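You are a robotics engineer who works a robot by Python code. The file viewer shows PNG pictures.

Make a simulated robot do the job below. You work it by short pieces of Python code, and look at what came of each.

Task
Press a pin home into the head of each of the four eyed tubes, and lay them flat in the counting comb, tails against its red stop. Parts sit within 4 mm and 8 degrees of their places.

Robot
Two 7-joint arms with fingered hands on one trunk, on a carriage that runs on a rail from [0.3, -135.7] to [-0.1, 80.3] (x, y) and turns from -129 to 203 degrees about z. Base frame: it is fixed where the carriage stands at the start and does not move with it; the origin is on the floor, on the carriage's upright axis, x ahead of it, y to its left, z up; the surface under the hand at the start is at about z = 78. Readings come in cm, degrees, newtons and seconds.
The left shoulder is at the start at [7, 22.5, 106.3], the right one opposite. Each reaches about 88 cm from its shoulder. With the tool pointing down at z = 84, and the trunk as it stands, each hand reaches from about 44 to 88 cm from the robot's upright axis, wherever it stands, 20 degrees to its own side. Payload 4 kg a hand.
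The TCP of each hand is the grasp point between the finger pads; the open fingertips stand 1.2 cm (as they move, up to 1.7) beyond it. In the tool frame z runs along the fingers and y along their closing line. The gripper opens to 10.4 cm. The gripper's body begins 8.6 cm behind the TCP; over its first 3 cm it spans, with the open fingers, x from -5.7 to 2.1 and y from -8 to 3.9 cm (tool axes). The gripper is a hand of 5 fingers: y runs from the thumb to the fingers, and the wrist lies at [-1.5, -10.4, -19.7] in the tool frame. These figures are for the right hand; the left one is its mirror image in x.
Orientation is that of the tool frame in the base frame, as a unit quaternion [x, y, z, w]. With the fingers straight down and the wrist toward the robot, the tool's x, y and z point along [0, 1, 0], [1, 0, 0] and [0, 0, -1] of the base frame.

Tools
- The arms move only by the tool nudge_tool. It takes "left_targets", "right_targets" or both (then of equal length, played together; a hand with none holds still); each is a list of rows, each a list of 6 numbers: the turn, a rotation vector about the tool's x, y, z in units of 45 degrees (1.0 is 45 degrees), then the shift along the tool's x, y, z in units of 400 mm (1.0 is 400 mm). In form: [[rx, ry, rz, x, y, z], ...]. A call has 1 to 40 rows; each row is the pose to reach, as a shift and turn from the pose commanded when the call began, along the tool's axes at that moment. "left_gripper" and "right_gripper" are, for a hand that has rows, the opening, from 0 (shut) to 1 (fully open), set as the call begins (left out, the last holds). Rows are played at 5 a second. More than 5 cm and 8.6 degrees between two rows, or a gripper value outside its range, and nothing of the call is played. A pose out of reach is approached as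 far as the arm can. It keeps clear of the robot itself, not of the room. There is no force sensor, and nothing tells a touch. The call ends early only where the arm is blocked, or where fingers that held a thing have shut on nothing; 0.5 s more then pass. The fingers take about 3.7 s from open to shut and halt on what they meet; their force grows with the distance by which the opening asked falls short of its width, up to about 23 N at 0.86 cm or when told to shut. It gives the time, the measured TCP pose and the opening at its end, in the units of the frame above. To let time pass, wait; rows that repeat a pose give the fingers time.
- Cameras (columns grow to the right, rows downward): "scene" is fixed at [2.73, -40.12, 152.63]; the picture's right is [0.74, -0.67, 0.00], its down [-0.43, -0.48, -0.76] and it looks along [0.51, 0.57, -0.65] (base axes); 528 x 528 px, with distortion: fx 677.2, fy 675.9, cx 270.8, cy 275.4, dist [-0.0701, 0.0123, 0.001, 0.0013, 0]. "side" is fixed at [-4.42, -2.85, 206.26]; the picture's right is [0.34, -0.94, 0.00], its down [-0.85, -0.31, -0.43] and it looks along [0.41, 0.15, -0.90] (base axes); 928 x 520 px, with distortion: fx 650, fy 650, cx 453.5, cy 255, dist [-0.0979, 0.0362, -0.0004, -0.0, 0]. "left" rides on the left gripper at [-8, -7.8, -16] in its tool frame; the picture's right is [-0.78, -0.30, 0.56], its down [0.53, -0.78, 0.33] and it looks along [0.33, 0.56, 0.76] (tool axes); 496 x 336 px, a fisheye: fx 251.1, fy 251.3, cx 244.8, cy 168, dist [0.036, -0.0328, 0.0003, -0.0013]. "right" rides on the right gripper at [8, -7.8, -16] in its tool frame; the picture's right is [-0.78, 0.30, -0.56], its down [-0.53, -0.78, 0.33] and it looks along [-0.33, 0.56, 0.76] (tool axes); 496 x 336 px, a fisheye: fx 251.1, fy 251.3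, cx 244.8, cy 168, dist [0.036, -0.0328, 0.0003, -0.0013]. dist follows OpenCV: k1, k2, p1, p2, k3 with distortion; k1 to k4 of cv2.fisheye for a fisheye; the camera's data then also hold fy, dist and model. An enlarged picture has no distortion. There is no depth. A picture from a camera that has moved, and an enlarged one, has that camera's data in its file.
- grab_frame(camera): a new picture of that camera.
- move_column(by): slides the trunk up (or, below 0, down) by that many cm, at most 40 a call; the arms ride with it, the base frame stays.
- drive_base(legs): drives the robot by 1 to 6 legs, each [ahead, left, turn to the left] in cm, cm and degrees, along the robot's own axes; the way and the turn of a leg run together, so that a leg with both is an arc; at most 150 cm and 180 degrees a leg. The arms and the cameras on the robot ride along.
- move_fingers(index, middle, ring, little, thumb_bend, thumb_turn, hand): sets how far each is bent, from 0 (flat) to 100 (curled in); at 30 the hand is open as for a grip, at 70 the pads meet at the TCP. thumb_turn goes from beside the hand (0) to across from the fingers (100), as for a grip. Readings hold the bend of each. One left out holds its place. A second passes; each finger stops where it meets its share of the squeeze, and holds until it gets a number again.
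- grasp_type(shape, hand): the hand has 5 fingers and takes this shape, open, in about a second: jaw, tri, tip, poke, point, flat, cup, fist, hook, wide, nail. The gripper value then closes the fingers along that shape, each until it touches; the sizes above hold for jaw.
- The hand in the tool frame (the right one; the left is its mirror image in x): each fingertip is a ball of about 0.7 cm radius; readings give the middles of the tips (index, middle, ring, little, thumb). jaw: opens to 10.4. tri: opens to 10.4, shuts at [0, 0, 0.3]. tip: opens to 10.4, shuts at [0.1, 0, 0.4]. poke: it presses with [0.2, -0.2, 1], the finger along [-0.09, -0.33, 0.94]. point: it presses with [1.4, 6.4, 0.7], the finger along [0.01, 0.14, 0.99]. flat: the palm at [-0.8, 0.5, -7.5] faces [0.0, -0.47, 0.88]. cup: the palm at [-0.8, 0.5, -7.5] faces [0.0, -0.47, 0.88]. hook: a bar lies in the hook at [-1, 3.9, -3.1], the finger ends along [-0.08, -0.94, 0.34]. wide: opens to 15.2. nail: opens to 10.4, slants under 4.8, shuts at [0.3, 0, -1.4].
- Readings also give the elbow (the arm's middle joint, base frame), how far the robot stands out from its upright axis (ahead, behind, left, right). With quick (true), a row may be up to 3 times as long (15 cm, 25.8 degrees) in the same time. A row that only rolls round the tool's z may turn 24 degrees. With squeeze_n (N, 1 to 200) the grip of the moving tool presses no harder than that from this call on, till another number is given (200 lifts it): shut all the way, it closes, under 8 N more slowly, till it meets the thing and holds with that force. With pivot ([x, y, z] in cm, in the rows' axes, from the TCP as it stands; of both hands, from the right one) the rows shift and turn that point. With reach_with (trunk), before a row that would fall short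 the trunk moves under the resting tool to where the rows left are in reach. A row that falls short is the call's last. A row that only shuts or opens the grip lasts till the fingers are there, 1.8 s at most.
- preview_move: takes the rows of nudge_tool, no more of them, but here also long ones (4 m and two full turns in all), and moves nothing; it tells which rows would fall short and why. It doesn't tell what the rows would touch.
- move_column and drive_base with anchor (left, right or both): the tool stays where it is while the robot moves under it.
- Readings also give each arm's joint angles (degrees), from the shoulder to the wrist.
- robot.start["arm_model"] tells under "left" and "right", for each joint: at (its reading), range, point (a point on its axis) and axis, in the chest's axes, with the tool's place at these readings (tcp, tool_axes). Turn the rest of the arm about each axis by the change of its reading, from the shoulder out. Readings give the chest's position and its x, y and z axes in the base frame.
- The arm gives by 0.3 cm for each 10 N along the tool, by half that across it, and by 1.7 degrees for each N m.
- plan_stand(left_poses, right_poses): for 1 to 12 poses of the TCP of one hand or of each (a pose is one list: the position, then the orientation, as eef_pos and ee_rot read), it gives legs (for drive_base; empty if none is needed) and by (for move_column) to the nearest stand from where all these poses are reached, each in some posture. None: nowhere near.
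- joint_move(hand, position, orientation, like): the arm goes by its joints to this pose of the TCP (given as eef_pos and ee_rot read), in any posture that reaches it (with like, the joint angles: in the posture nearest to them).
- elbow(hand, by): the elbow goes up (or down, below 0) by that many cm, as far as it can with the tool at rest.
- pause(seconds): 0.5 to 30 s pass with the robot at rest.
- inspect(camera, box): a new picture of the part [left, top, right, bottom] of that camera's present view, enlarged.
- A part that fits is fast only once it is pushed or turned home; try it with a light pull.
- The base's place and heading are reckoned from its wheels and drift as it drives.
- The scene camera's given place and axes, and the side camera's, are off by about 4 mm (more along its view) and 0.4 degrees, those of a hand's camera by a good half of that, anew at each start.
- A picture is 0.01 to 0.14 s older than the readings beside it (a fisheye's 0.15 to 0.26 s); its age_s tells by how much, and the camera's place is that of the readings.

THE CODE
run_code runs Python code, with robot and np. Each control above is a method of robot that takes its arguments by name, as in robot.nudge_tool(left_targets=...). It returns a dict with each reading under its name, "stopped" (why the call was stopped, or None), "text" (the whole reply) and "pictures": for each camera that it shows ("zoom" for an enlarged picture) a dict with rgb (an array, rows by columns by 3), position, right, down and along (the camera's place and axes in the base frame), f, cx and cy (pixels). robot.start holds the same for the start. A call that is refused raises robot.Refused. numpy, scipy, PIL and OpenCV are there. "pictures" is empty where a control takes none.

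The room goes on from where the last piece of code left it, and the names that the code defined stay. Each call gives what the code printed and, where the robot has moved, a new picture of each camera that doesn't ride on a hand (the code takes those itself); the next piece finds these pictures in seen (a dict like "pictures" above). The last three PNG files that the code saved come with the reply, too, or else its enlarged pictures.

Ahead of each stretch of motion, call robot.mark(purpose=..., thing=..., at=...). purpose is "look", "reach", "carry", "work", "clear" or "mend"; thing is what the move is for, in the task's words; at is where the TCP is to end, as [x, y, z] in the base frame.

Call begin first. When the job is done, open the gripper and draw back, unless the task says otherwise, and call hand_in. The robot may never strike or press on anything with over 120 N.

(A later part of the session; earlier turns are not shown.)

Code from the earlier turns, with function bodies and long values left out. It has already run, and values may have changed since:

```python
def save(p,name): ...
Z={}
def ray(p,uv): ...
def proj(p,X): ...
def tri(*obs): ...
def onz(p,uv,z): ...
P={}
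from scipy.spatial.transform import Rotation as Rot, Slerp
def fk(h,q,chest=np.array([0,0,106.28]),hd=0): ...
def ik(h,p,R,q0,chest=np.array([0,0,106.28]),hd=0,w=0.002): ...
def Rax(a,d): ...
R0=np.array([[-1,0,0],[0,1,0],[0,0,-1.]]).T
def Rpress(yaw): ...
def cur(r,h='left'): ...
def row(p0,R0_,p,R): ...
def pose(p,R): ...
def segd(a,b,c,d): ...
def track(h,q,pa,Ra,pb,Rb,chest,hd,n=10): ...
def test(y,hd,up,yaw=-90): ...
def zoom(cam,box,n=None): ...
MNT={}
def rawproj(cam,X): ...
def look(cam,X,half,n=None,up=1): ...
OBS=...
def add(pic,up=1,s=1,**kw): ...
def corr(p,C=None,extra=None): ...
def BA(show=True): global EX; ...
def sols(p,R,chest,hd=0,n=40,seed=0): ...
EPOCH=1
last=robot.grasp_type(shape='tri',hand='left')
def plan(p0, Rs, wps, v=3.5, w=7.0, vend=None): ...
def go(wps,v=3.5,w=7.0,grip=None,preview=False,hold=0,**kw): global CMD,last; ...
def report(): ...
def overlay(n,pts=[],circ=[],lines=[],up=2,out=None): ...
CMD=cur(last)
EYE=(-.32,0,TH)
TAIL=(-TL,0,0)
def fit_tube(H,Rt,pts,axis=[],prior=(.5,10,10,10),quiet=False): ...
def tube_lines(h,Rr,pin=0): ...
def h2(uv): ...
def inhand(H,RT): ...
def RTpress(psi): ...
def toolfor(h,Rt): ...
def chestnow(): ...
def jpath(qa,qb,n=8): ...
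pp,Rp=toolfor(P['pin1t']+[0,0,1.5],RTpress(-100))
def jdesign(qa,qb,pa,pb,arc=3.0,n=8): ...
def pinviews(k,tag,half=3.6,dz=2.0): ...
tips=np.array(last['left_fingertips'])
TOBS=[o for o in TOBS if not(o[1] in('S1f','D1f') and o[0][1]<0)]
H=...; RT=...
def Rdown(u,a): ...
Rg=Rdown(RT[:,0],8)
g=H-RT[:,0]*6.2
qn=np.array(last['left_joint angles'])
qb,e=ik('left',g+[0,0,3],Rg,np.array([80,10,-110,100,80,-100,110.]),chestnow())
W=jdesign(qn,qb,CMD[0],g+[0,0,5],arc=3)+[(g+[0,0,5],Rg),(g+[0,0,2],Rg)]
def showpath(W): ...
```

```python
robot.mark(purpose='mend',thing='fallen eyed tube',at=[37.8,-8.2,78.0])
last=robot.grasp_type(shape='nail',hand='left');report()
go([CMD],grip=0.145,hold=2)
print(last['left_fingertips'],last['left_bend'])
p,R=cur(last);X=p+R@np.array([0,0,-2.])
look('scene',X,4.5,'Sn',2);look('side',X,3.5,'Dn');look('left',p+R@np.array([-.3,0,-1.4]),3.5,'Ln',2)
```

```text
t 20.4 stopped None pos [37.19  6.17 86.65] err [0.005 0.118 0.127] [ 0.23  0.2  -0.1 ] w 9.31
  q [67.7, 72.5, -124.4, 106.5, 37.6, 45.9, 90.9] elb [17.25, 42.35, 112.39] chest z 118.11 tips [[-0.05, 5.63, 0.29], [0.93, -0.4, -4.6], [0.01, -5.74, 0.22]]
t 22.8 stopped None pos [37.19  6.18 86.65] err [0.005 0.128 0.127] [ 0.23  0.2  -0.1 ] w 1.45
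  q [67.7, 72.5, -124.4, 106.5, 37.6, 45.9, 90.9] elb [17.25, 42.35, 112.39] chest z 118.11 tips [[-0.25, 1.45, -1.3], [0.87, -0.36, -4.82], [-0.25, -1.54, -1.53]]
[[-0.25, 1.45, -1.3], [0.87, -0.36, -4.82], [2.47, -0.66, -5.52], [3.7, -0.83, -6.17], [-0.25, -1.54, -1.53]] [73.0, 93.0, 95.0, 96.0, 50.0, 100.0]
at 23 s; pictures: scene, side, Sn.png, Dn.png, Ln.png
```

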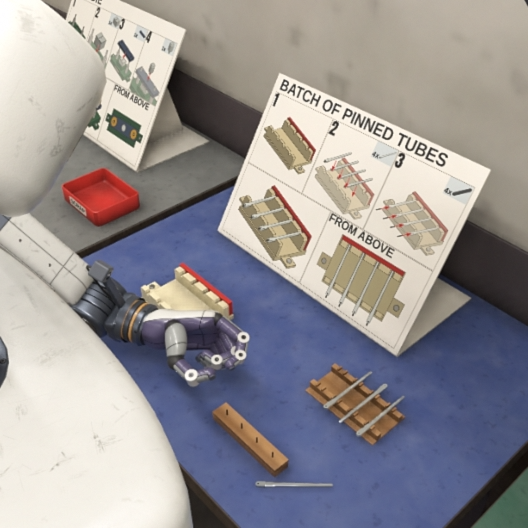

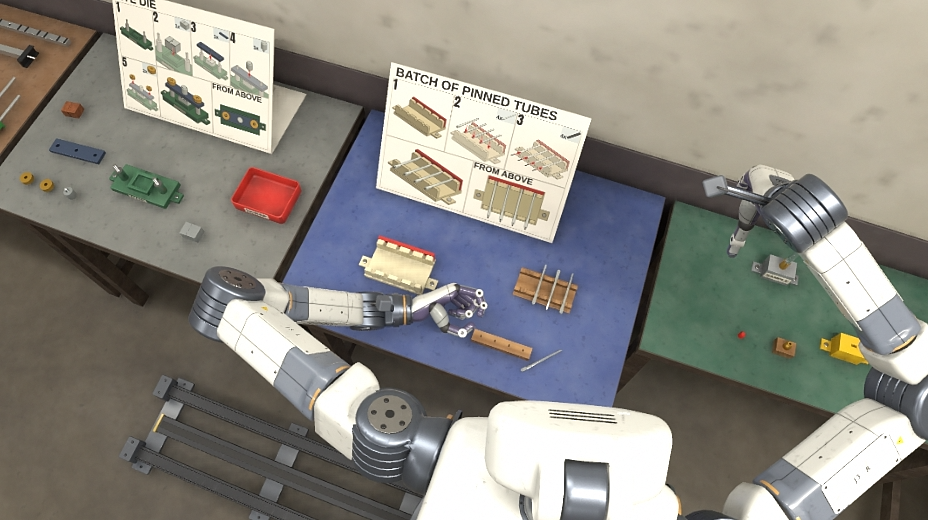

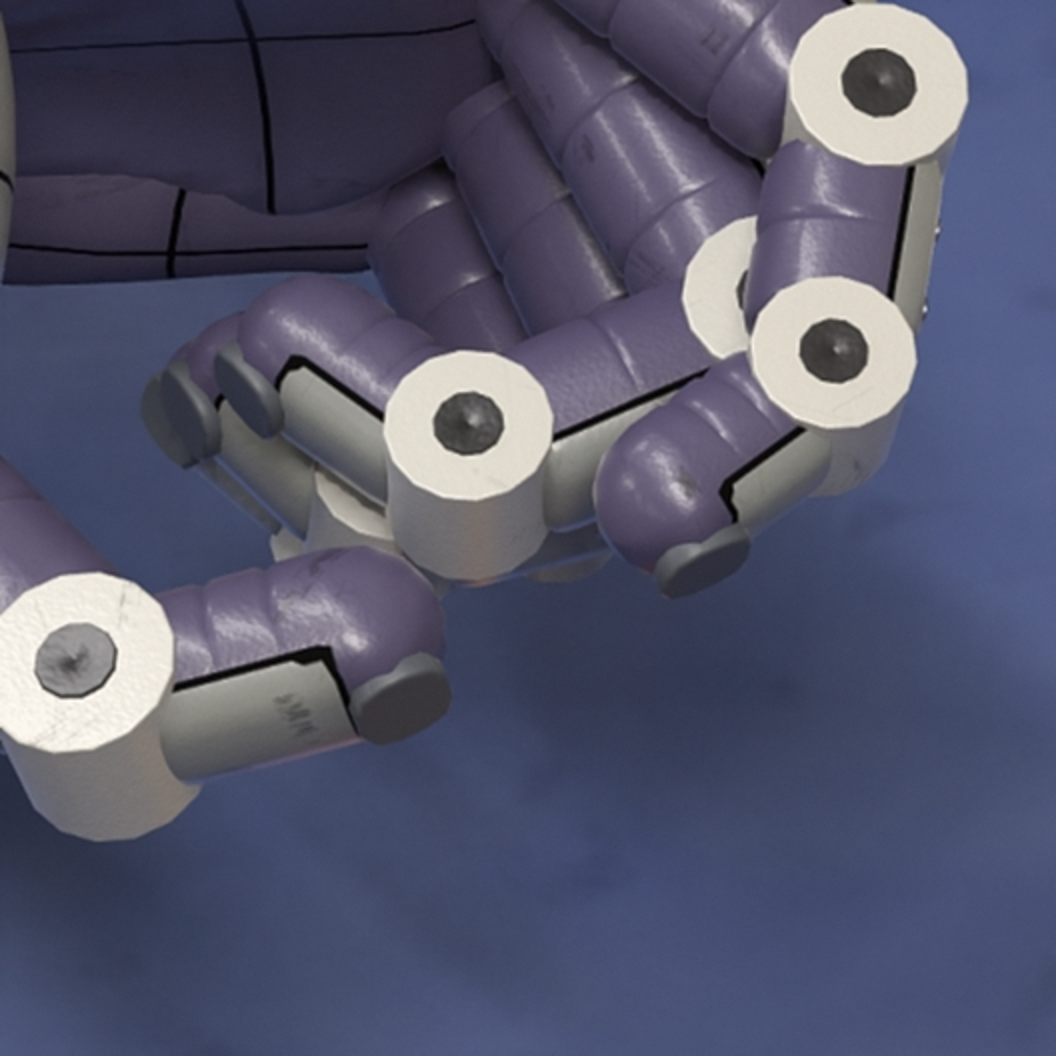

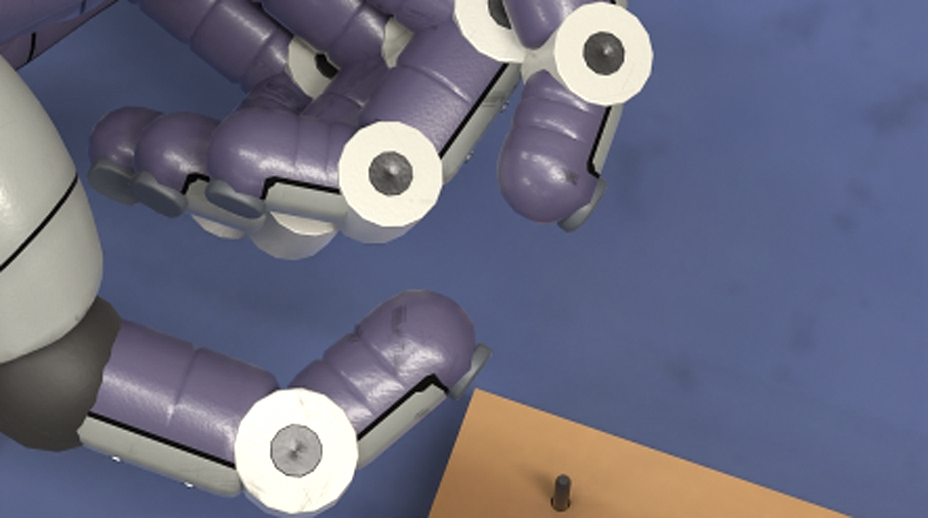

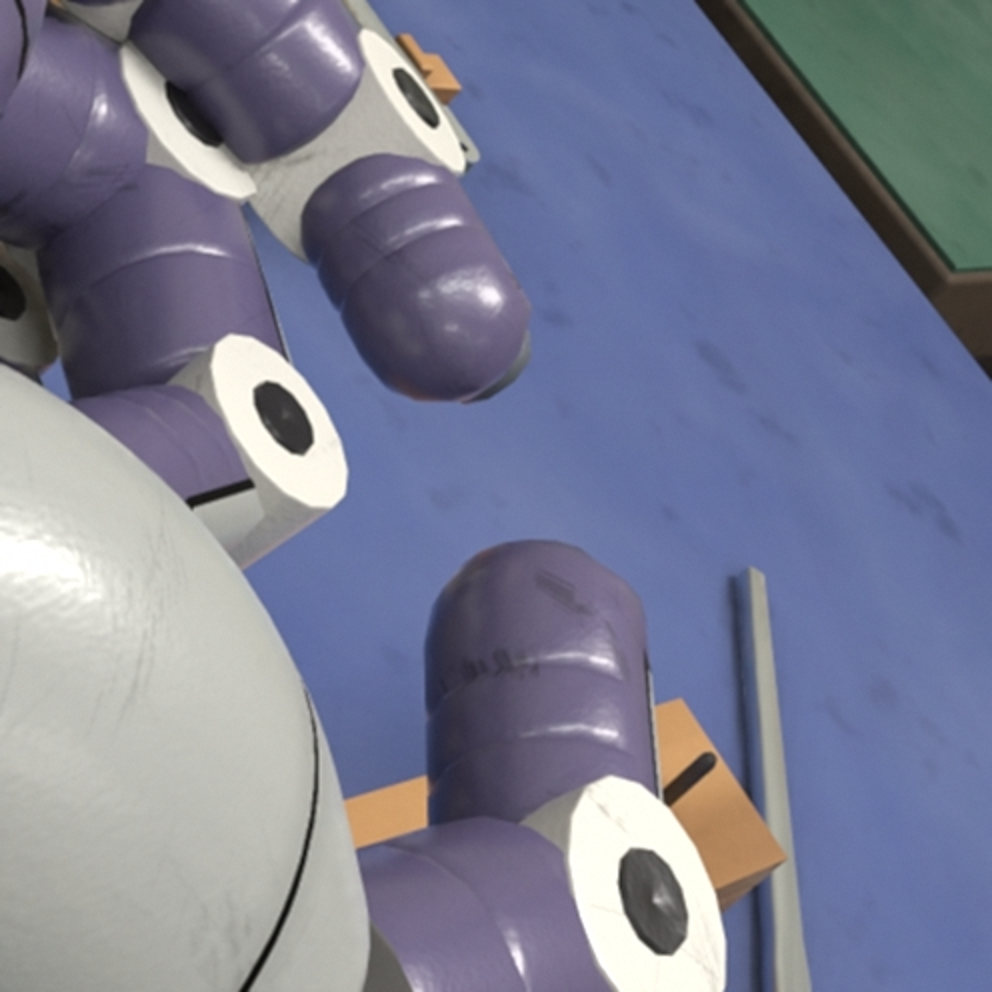

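```python
for nm,u,v in [('inail',(668,585),(566,228)),('tnail',(445,683),(485,349)),('iball',(673,497),(548,173)),('tball',(358,635),(421,345)),('iDIP',(834,350),(604,53)),('mDIP',(468,422),(391,173)),('tIP',(76,660),(295,450))]:
    X,e=tri((corr(Z['Sn']),h2(u)),(corr(Z['Dn']),v));print(nm,R.T@(X-p),e)
Hx,RTx=H.copy(),RT.copy()
Rg=Rdown(RT[:,0],0);g=H-RT[:,0]*5.5;g[2]=77.55;g=g-Rg@[-.25,-.02,0]
qn=np.array(last['left_joint angles'])
qb,e=ik('left',g+[0,0,5],Rg,np.array([85,5,-120,110,70,-100,150.]),chestnow());print(qb,e)
W=jdesign(qn,qb,CMD[0],g+[0,0,5],arc=3)+[(g+[0,0,5],Rg),(g+[0,0,1.0],Rg)]
showpath(W);go(W+[(g-[0,0,.3],Rg)],preview=True)
```

```text
inail [-0.032  1.045 -0.704] [0.028, 0.028]
tnail [-0.183 -1.004 -0.722] [0.006, 0.006]
iball [-0.237  1.456 -1.327] [0.006, 0.006]
tball [-0.2  -1.45 -1.47] [0.011, 0.011]
iDIP [-0.814  3.155 -1.617] [0.006, 0.006]
mDIP [ 0.263  0.343 -3.077] [0.004, 0.004]
tIP [-0.759 -3.685 -2.12 ] [0.008, 0.008]
[  87.002    6.639 -118.477  119.904   62.431 -102.761  165.356] 0.0002733482069464602
[37.2  4.4 87.3] palm [38.  13.3 83.3] cam [33.2 19.2 99.4] wr [30.4 25.2 91.3]
[37.2  2.6 87.8] palm [36.4 12.  84.6] cam [ 35.   16.1 101.8] wr [30.  22.5 95.1]
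[37.2  0.9 87.8] palm [35.4 10.5 86.1] cam [ 37.1  12.3 103.7] wr [30.6 19.1 99.1]
[37.2 -0.8 87.5] palm [35.1  8.9 88.1] cam [ 39.2   7.2 105.3] wr [ 32.   14.5 103. ]
[37.2 -2.5 86.9] palm [35.4  6.7 90.2] cam [ 40.4   0.2 105.9] wr [ 33.3   8.  106.2]
[37.2 -4.2 85.8] palm [35.4  3.6 91.6] cam [ 40.   -7.2 104.9] wr [ 33.    0.2 107.3]
[37.2 -5.9 84.4] palm [34.5  0.1 91.7] cam [ 38.9 -13.5 102.3] wr [ 31.2  -7.2 105.8]
[37.2 -7.6 82.6] palm [32.9 -3.6 90.6] cam [ 37.6 -18.7  98.6] wr [ 28.9 -14.1 102.2]
[37.2 -7.6 78.6] palm [32.9 -3.6 86.6] cam [ 37.6 -18.7  94.6] wr [ 28.9 -14.1  98.2]
22 every row is in reach
left fingertips at the last pose, as now bent (base frame): [[38.4, -6.5, 78.7], [36.2, -7.1, 82.1], [34.8, -6.2, 82.9], [33.9, -5.5, 83.6], [36.2, -8.7, 78.9]]
at 23 s; pictures: scene, side
```

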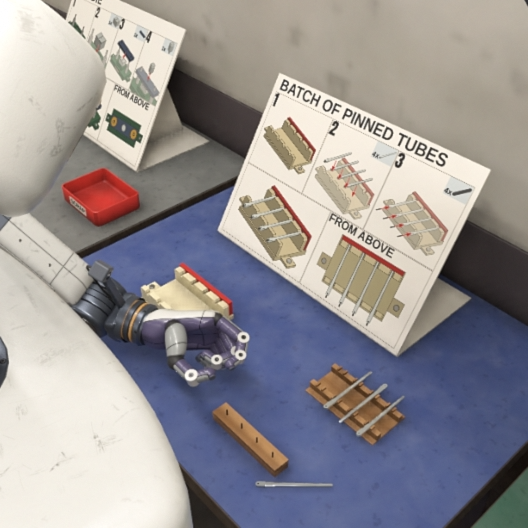

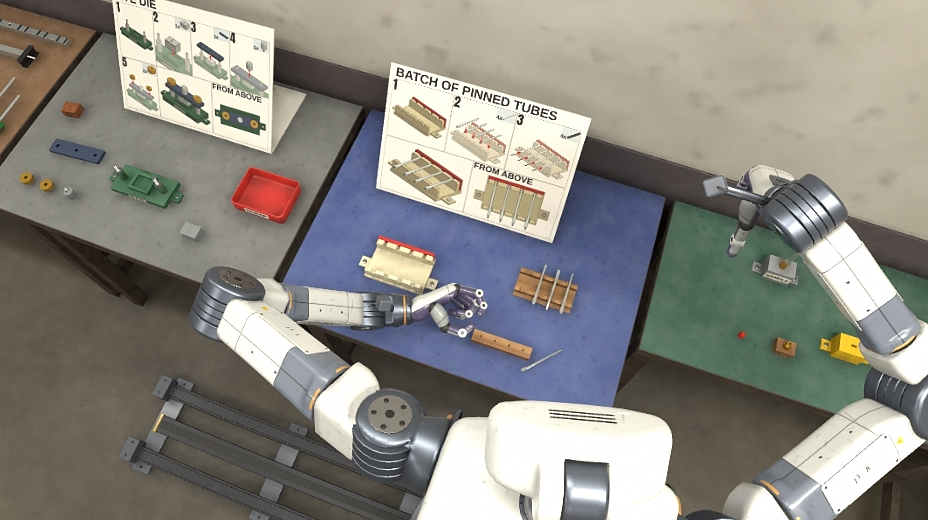

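```python
X,e=tri((corr(Z['Sn']),h2((768,293))),(corr(Z['Dn']),(505,8)));mp=R.T@(X-p);print('mPIP',mp,e)
Rg=Rdown(RT[:,0],4);gp=H-RT[:,0]*5.6;gp[2]=78.0;g=gp-Rg@[-.22,0,-.47]
print('mPIP low',g+Rg@(mp+[1.3,0,.8]),g+Rg@(mp+[0.3,0,.8]))
qb,e=ik('left',g+[0,0,5],Rg,np.array([85,5,-120,110,70,-100,150.]),chestnow())
W=jdesign(qn,qb,CMD[0],g+[0,0,5],arc=3)+[(g+[0,0,5],Rg),(g+[0,0,0.9],Rg)]
robot.mark(purpose='mend',thing='fallen eyed tube',at=list(g))
go(W)
p,R=cur(last);look('left',p+R@np.array([-.3,0,-.5]),4.5,'Lx1',2)
overlay('Lx1',lines=tube_lines(Hx,RTx),pts=[gp],circ=[(p+R@np.array(last['left_fingertips'][i]),.72) for i in(0,4)],out='Lx1')
```

```text
mPIP [ 0.427  3.176 -3.029] [0.022, 0.022]
mPIP low [38.245 -4.257 79.89 ] [38.971 -4.941 79.82 ]
t 27.5 stopped None pos [37.32 -7.62 78.43] err [ 0.111  0.024 -0.016] [ 0.16 -0.24 -0.06] w 1.45
  q [83.4, 4.0, -122.3, 113.3, 61.8, -100.0, 162.6] elb [40.66, 10.99, 113.13] chest z 118.13 tips [[-0.25, 1.45, -1.3], [0.87, -0.36, -4.82], [-0.14, -1.56, -1.47]]
at 28 s; pictures: scene, side, Lx1.png
```

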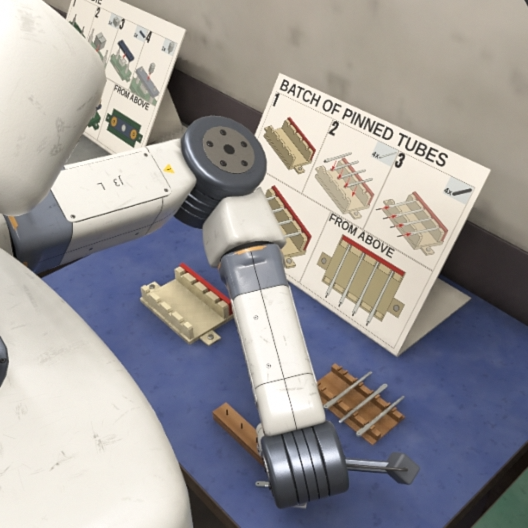

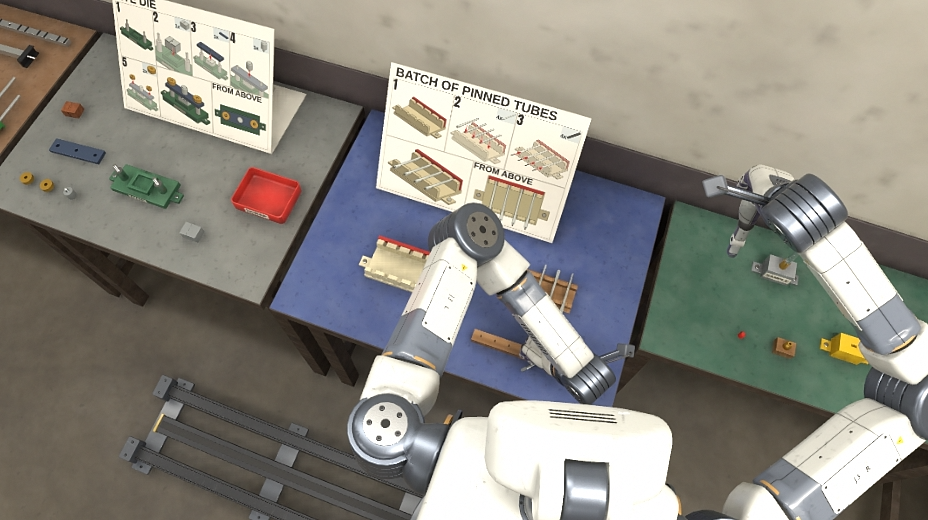

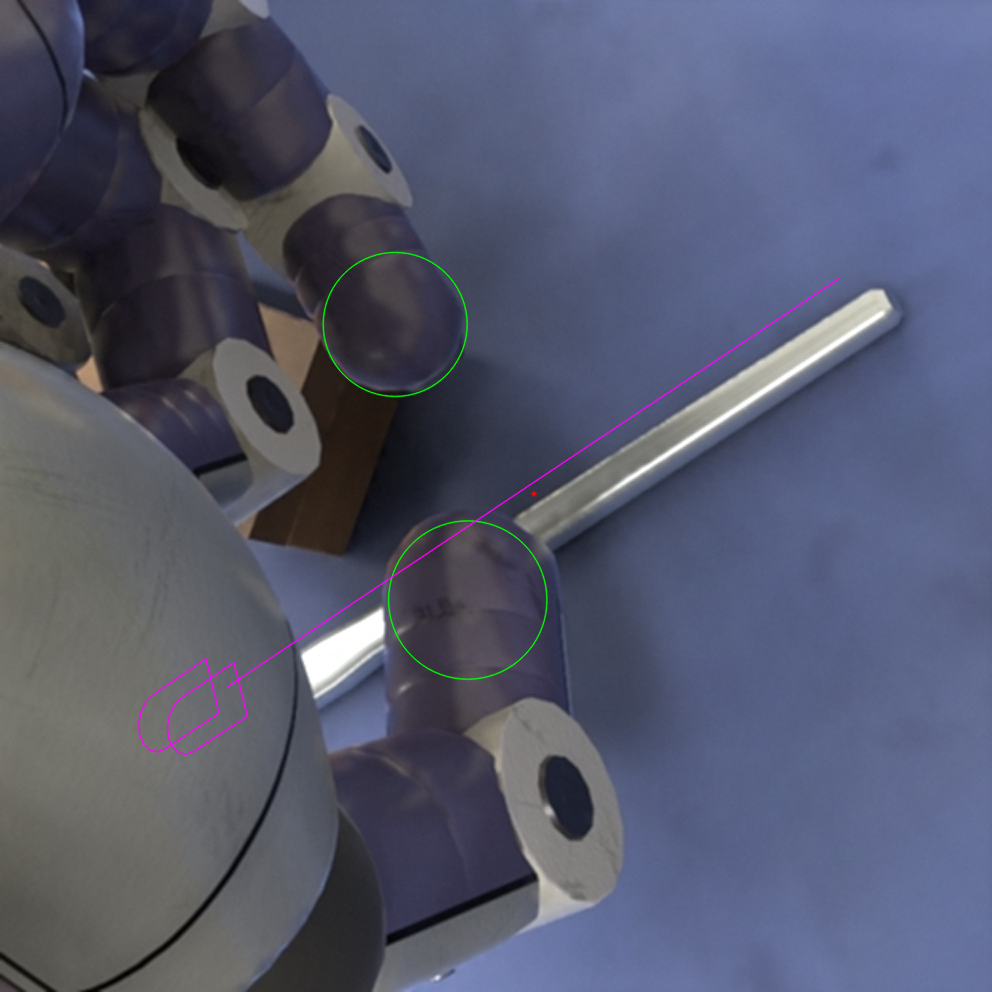

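```python
look('left',p+R@np.array([-.3,0,-.5]),4.5,'Lx2',2);print(Z['Lx2']['age_s'],Z['Lx2']['position'],Z['Lx1']['position'],p+R@MNT['left'][0])
overlay('Lx2',lines=tube_lines(Hx,RTx),pts=[gp,P['blkC'],P['blkD'],P['blkCb']],circ=[(p+R@np.array(last['left_fingertips'][i]),.72) for i in(0,4)],out='Lx2')
look('side',[36,-7,79.2],4.2,'Dx2');overlay('Dx2',lines=tube_lines(Hx,RTx),circ=[(p+R@np.array(last['left_fingertips'][i]),.72) for i in range(5)],pts=[p+R@[5.03,.68,-4.63]],out='Dx2',up=1)
r=robot.grab_frame(camera='left');print(r['text'])
```

```text
0.254 [ 38.43 -19.55  93.82] [ 38.43 -19.55  93.82] [ 38.501 -19.703  93.781]
taken
at 28 s; pictures: Lx2.png, Dx2.png
```

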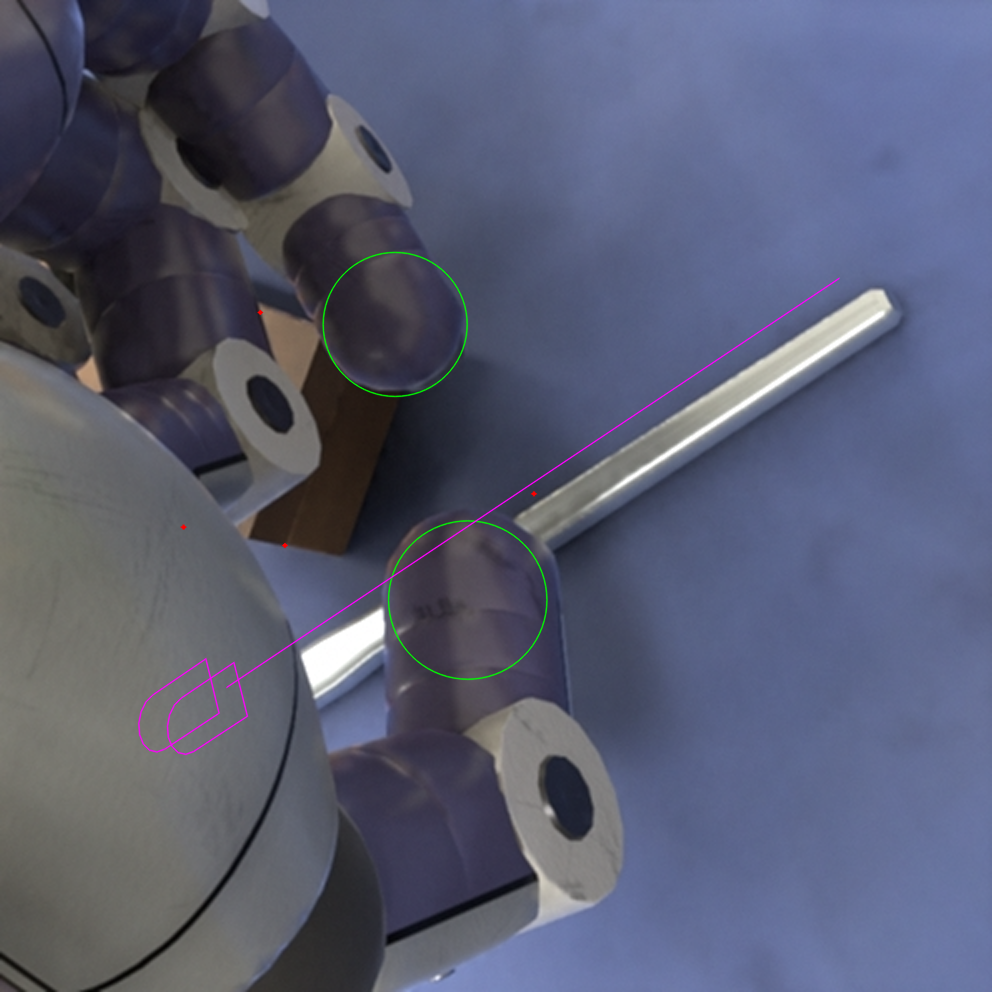

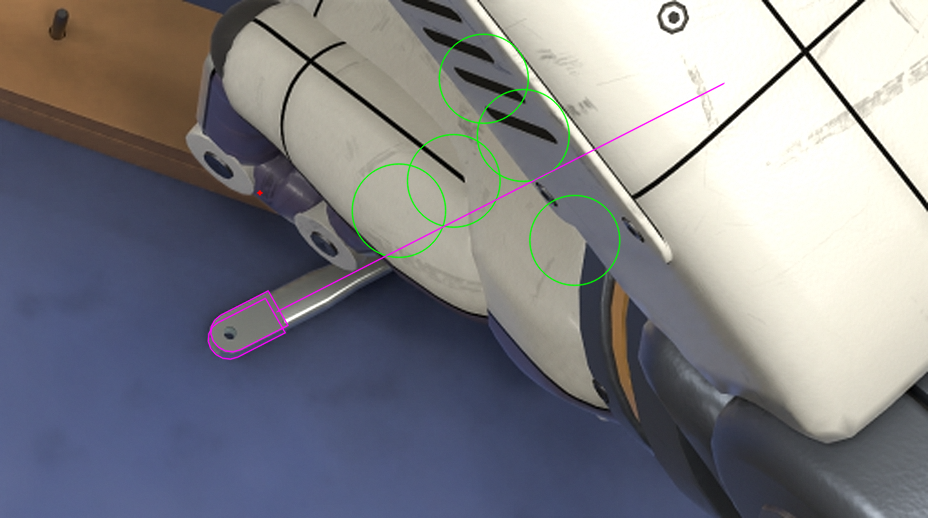

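```python
last=robot.pause(seconds=0.5);report();p,R=cur(last)
look('left',p+R@np.array([-.3,0,-.5]),4.5,'Lx3',2);print(Z['Lx3']['position'],p+R@MNT['left'][0],CMD[0]+CMD[1]@MNT['left'][0],MNT['left'])
overlay('Lx3',lines=tube_lines(Hx,RTx),pts=[gp,P['blkC'],P['blkD'],P['blkCb']],circ=[(p+R@np.array(last['left_fingertips'][i]),.72) for i in(0,4)],out='Lx3')
for n in['Lcomb','Lcomb1','L1a','L1d','L1e','L1f','Ln','Lx3']:
    t=Z[n]['tool'];print(n,t[1].T@(Z[n]['position']-t[0]),t[1].T@Z[n]['along'])
```

```text
t 28.0 stopped None pos [37.3  -7.61 78.45] err [0.091 0.034 0.004] [ 0.05 -0.19 -0.32] w 1.45
  q [83.4, 4.1, -122.3, 113.3, 61.8, -100.0, 162.5] elb [40.66, 10.99, 113.13] chest z 118.13 tips [[-0.25, 1.45, -1.3], [0.87, -0.36, -4.82], [-0.14, -1.56, -1.47]]
[ 38.42 -19.53  93.85] [ 38.441 -19.669  93.824] [ 38.469 -19.682  93.827] (array([ -8.074,  -7.901, -15.983]), array([[-0.778,  0.534,  0.331],
       [-0.296, -0.776,  0.557],
       [ 0.554,  0.335,  0.762]]))
Lcomb [ -8.074  -7.901 -15.983] [0.331 0.557 0.762]
Lcomb1 [ -8.193  -7.713 -16.073] [0.331 0.556 0.763]
L1a [ -7.907  -7.851 -16.093] [0.333 0.555 0.762]
L1d [ -8.108  -7.831 -15.939] [0.335 0.556 0.76 ]
L1e [ -7.93   -7.801 -16.079] [0.334 0.556 0.761]
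L1f [ -8.054  -7.895 -15.896] [0.334 0.555 0.761]
Ln [ -8.024  -7.917 -15.893] [0.332 0.557 0.761]
Lx3 [ -7.961  -7.816 -16.001] [0.336 0.555 0.761]
at 28 s; pictures: scene, side, Lx3.png
```

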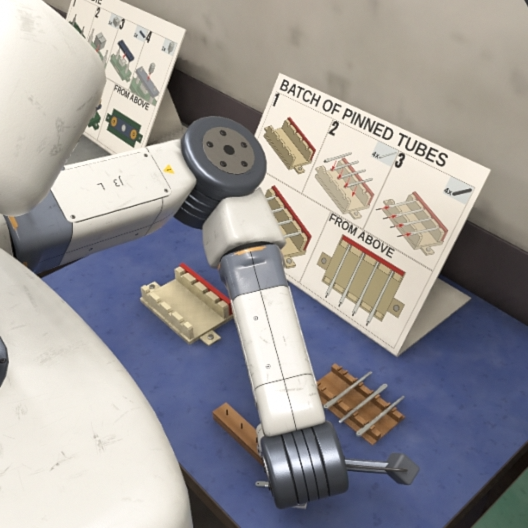

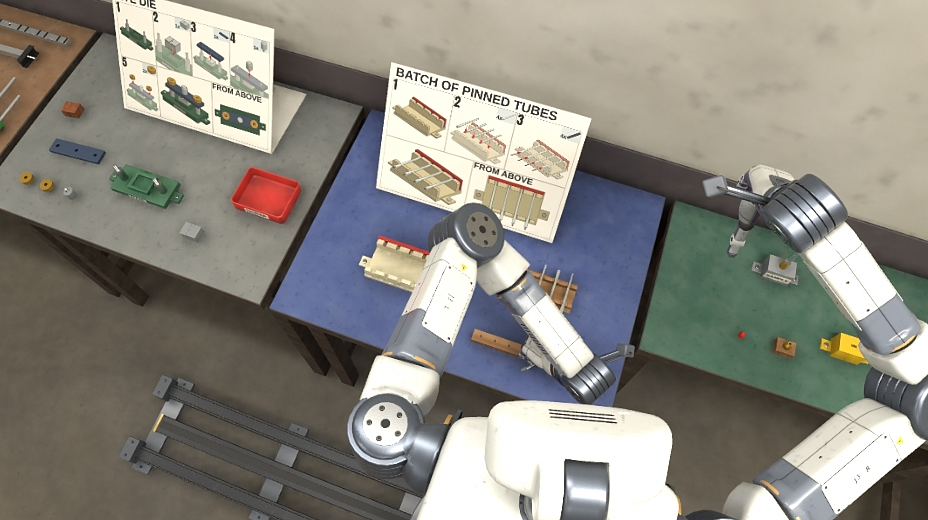

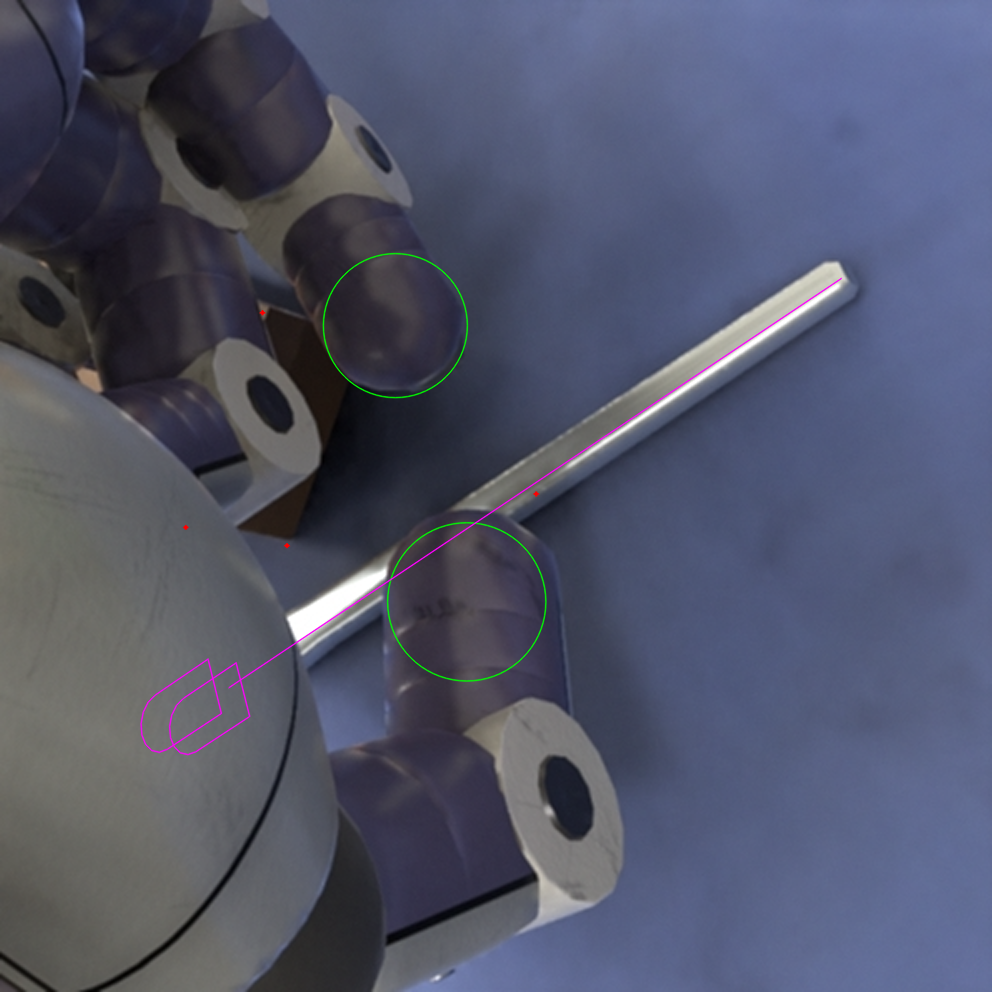

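```python
Ls=['Lcomb','Lcomb1','L1a','L1d','L1e','L1f','Lx3']
Rm=Rot.from_matrix([Z[n]['tool'][1].T@np.array([Z[n]['right'],Z[n]['down'],Z[n]['along']]).T for n in Ls]).mean().as_matrix()
MNT['left']=(np.array([-8,-7.8,-16.]),Rm)
def camtool(c):
    R=Rot.from_matrix(np.array([c['right'],c['down'],c['along']]).T@Rm.T).as_matrix();return c['position']-R@MNT['left'][0],R
def now(): return camtool(robot.grab_frame(camera='left')['pictures']['left'])
for n,c in Z.items():
    if c.get('cam')=='left': c['tool']=camtool(c)
for n,m in dict(S1a='L1a',S1f='Ln',D1f='Ln',Sn='Ln',Dn='Ln').items(): Z[n]['tool']=Z[m]['tool']
def zoom(cam,box,n=None):
    r=robot.inspect(camera=cam,box=[float(b) for b in box]); p=r['pictures']['zoom']; p['cam']=cam;p['epoch']=EPOCH
    p['tool']=cur(last,'right') if cam=='right' else camtool(p) if cam=='left' else now()
    if n: Z[n]=p; save(p,n+'.png')
    return p
OBS=[o for o in OBS if o[1]!='L1f']
add('Ln',2,1.5,pin4t=(709,760),blkD=(681,699),blkC=(788,858))
add('Lx3',2,1.5,blkD=(268,306),blkCb=(293,538),tailx=(843,276));add('Sx',2,1.5,tailx=(992,545),blkCb=(353,453));add('Dx',1,2,tailx=(734,64),blkCb=(309,203))
TOBS+=[((-.25,1.45,-1.3),'Sn',h2((673,497)),4),((-.25,1.45,-1.3),'Dn',(548,173),4),((-.2,-1.55,-1.5),'Sn',h2((358,635)),5),((-.2,-1.55,-1.5),'Dn',(421,345),5),((-.25,1.45,-1.3),'Ln',h2((436,310)),4)]
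keep=OBS;OBS=[o for o in OBS if o[1]!='L1a'];BA()
c=corr(Z['L1a']);print([(o[0],(proj(c,P[o[0]])-o[2]).round(1)) for o in keep if o[1]=='L1a'])
print(now()[0],CMD[0])
```

```text
rms 0.3833639396106448 [(array([-0.02, -1.72,  0.35]), 'S1a', array([ 1.4, -2. ]))]
scene [-0.197 -0.068  0.231 -0.132  0.32  -0.155] [0.157 0.166 0.097 0.103 0.098 0.09 ]
side [-0.05   0.14  -0.201 -0.118  0.134 -0.078] [0.216 0.24  0.127 0.104 0.095 0.089]
left [ 0.214 -0.03  -0.615 -0.101  0.019  0.171] [0.048 0.048 0.09  0.103 0.1   0.084]
right [-0.166 -0.018 -0.103  0.013 -0.079  0.052] [0.105 0.117 0.115 0.132 0.131 0.126]
ep0 [-0.021 -0.004  0.006  0.    -0.    -0.02 ] [0.079 0.111 0.046 0.01  0.01  0.106]
baseA [41.786 20.744 78.709] [0.06 0.06 0.13]
baseB [41.765 33.903 78.709] [0.1  0.11 0.13]
blkA [38.143  7.557 79.607] [0.03 0.03 0.04]
blkB [35.742  7.547 79.606] [0.03 0.03 0.04]
blkC [35.745 -4.847 79.607] [0.03 0.03 0.04]
blkCb [35.788 -4.829 78.022] [0.03 0.04 0.06]
blkD [38.146 -4.848 79.607] [0.03 0.03 0.04]
bolt1 [44.946 35.149 78.706] [0.06 0.05 0.07]
bolt2 [44.932 19.545 78.706] [0.04 0.04 0.07]
earA [46.12  18.547 78.361] [0.04 0.04 0.08]
earB [43.763 18.564 78.361] [0.04 0.04 0.08]
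earC [43.754 36.118 78.362] [0.07 0.06 0.08]
eye1 [47.45   0.862 79.805] [0.03 0.03 0.05]
eye2 [47.65  -2.139 79.805] [0.03 0.03 0.05]
eye3 [56.404 -5.133 79.805] [0.03 0.04 0.05]
eye4 [47.651 -8.137 79.803] [0.03 0.04 0.05]
pin1b [36.92   5.841 79.607] [0.03 0.03 0.04]
pin1t [36.949  5.858 80.593] [0.03 0.03 0.04]
pin2b [36.921  2.837 79.607] [0.03 0.03 0.04]
pin2t [36.947  2.861 80.593] [0.03 0.03 0.04]
pin3b [36.918 -0.164 79.607] [0.03 0.03 0.04]
pin3t [36.948 -0.142 80.591] [0.03 0.03 0.04]
pin4b [36.922 -3.162 79.607] [0.03 0.03 0.04]
pin4t [36.947 -3.134 80.591] [0.03 0.03 0.04]
rackA [48.562 -9.916 78.293] [0.06 0.06 0.1 ]
rackB [48.542  2.604 78.293] [0.05 0.05 0.1 ]
railA [54.517  2.654 79.372] [0.04 0.04 0.08]
railB [53.744  2.638 79.408] [0.04 0.04 0.08]
railC [50.118  2.658 79.412] [0.03 0.04 0.08]
railD [49.346  2.634 79.447] [0.03 0.04 0.08]
railE [54.521 -9.938 79.311] [0.04 0.05 0.08]
railF [53.743 -9.924 79.42 ] [0.04 0.04 0.08]
redA [50.512 33.736 81.476] [0.07 0.08 0.1 ]
redB [49.791 33.712 81.476] [0.07 0.08 0.1 ]
redC [50.516 20.947 81.476] [0.05 0.05 0.1 ]
redD [49.773 20.964 81.476] [0.05 0.05 0.1 ]
tail1 [56.748  0.878 79.708] [0.16 0.1  0.26]
tail2 [56.96  -2.11  79.687] [0.16 0.09 0.26]
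tail3 [47.174 -5.149 79.691] [0.14 0.08 0.25]
tail4 [56.894 -8.136 79.761] [0.16 0.09 0.26]
tailx [ 40.221 -10.65   78.336] [0.04 0.04 0.08]
[('eye2', array([-0.1, -1. ])), ('eye3', array([-0.4, -1.1])), ('eye4', array([-0. , -1.6])), ('railA', array([ 0.5, -1.7])), ('railB', array([-0.4, -1.7])), ('railC', array([-1.7, -2. ])), ('railD', array([-1.3, -2. ])), ('railE', array([ 1.5, -1.5])), ('railF', array([-1.3, -1.5]))]
[37.209 -7.583 78.467] [37.209 -7.644 78.446]
at 28 s; pictures: none, as the robot has not moved
```

```python
Hx,RTx=fit_tube(np.array([32.7,-4,78.22]),Rax('z',138),[(EYE,'Sx',h2((172,522)),1),(EYE,'Dx',(236,315.5),1),(TAIL,'Sx',h2((992,545)),2),(TAIL,'Dx',(734,64),2)],prior=(1,1,.5,10))
def report():
    p,R=now()
    print('t',last['t'],'stopped',last['stopped'],'pos',p,'err',p-CMD[0],np.degrees(Rot.from_matrix(R@CMD[1].T).as_rotvec()).round(2),'w',last['left_width'])
    print('  q',last['left_joint angles'],'elb',last['left_elbow'],'chest z',last['chest position'][2],'tips',[last['left_fingertips'][i] for i in(0,1,4)])
gp=Hx-RTx[:,0]*5.5;gp[2]=78.0;g=gp-Rg@[-.22,0,-.47]
go([(g-[0,0,.25],Rg)],v=0.4)
go([CMD],grip=0.0,squeeze_n=5)
p,R=now();look('left',p+R@np.array([-.3,0,-.8]),3,'Lx4',2)
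```

```text
res [-0.3  0.   0.3 -0.2  0.4 -0.  -0.6  0.3] sd [0.02 0.02 0.05 1.   0.38 0.22]
mouth [33.253 -4.056 78.195] axis [-0.73   0.684 -0.004] top [-0.003  0.003  1.   ] tail [ 40.271 -10.635  78.23 ]
t 29.3 stopped None pos [37.17  -7.554 77.404] err [0.088 0.09  0.108] [ 0.14 -0.07 -0.18] w 1.46
  q [79.7, 5.2, -120.9, 112.3, 58.4, -102.0, 161.2] elb [40.21, 11.56, 111.1] chest z 118.18 tips [[-0.25, 1.45, -1.3], [0.87, -0.36, -4.82], [-0.14, -1.56, -1.47]]
t 30.7 stopped None pos [36.99  -7.713 77.508] err [-0.092 -0.069  0.212] [ 0.1   0.01 -0.23] w 0.07
  q [79.7, 5.2, -120.9, 112.4, 58.5, -102.1, 161.2] elb [40.21, 11.56, 111.1] chest z 118.18 tips [[-0.36, 0.45, -1.35], [0.91, -0.36, -5.24], [-0.24, -1.11, -1.48]]
at 31 s; pictures: scene, side, Lx4.png
```

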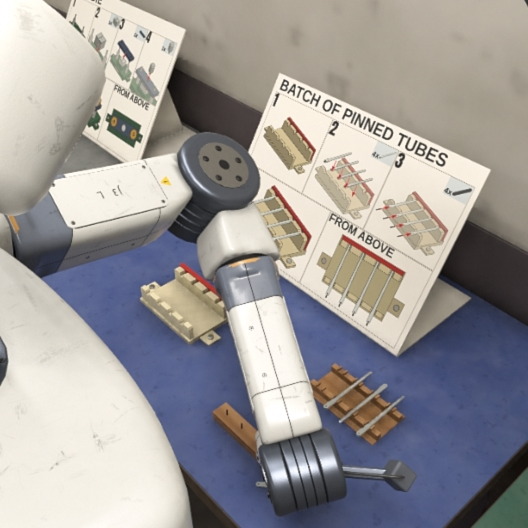

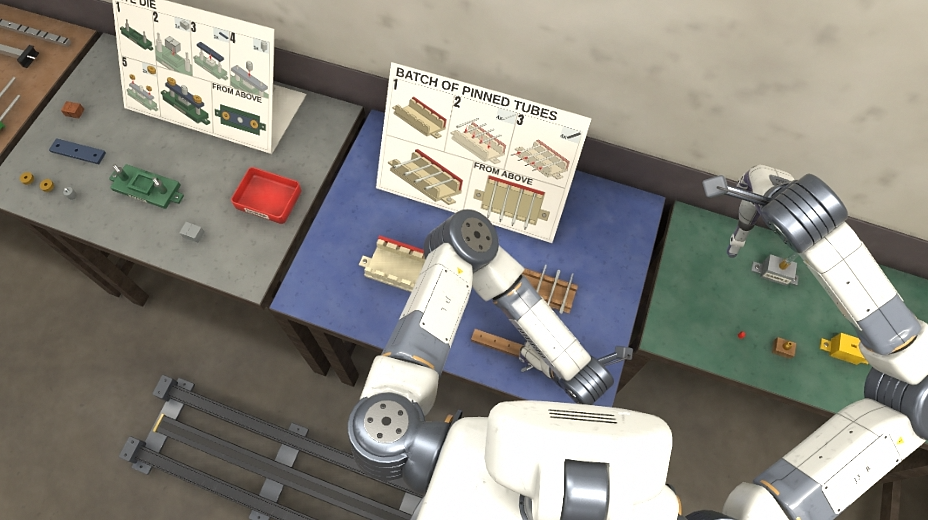

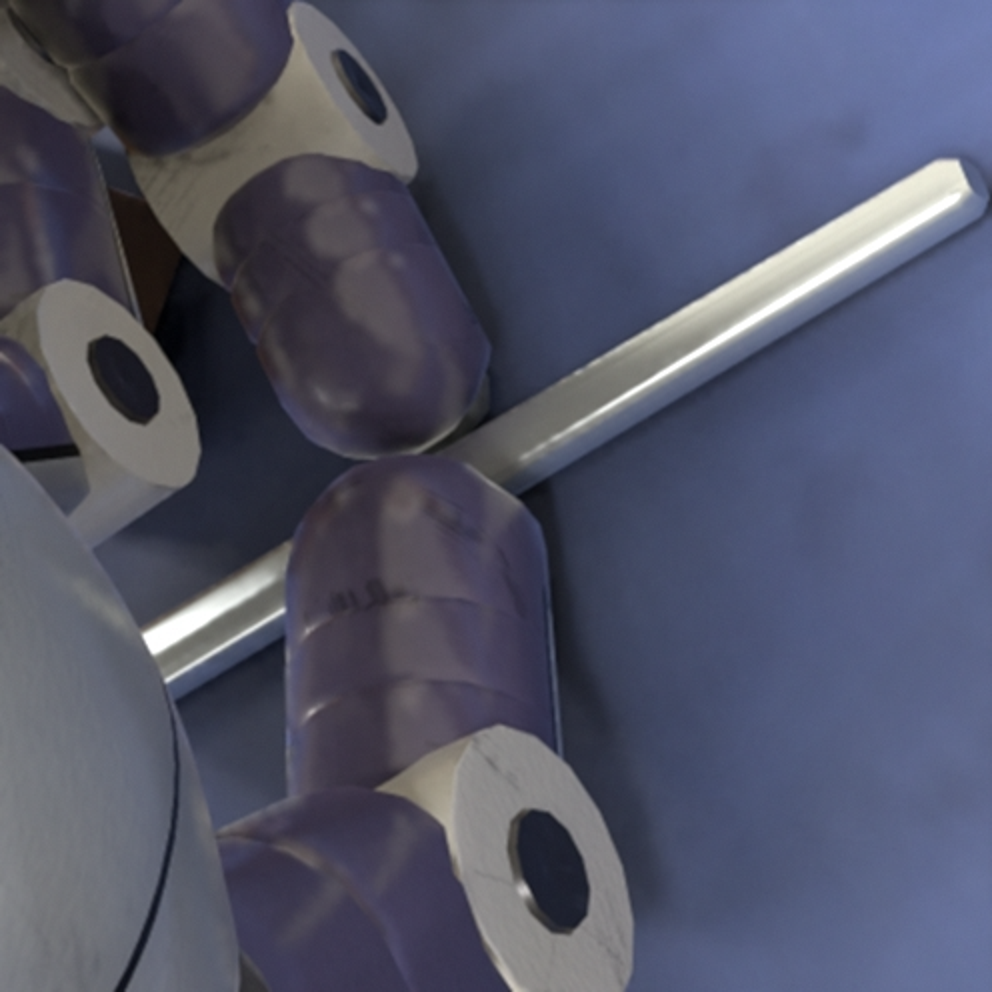

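```python
go([(g+[0,0,1.4],Rg)],v=0.8,hold=1)
p,R=now();look('left',p+R@np.array([-.6,0,-.8]),3.5,'Lx5',2);look('side',[35,-5,79.5],3,'Dx5');look('scene',[34,-4.5,79.2],3,'Sx5')
```

```text
t 32.2 stopped None pos [37.075 -7.481 79.162] err [-0.007  0.164  0.216] [ 0.04 -0.14 -0.16] w 0.01
  q [81.2, 6.0, -119.3, 114.2, 59.9, -103.4, 161.0] elb [40.37, 11.99, 112.13] chest z 118.18 tips [[-0.4, 0.5, -1.3], [0.97, -0.28, -5.7], [-0.2, -1.11, -1.62]]
at 32 s; pictures: scene, side, Lx5.png, Dx5.png, Sx5.png
```

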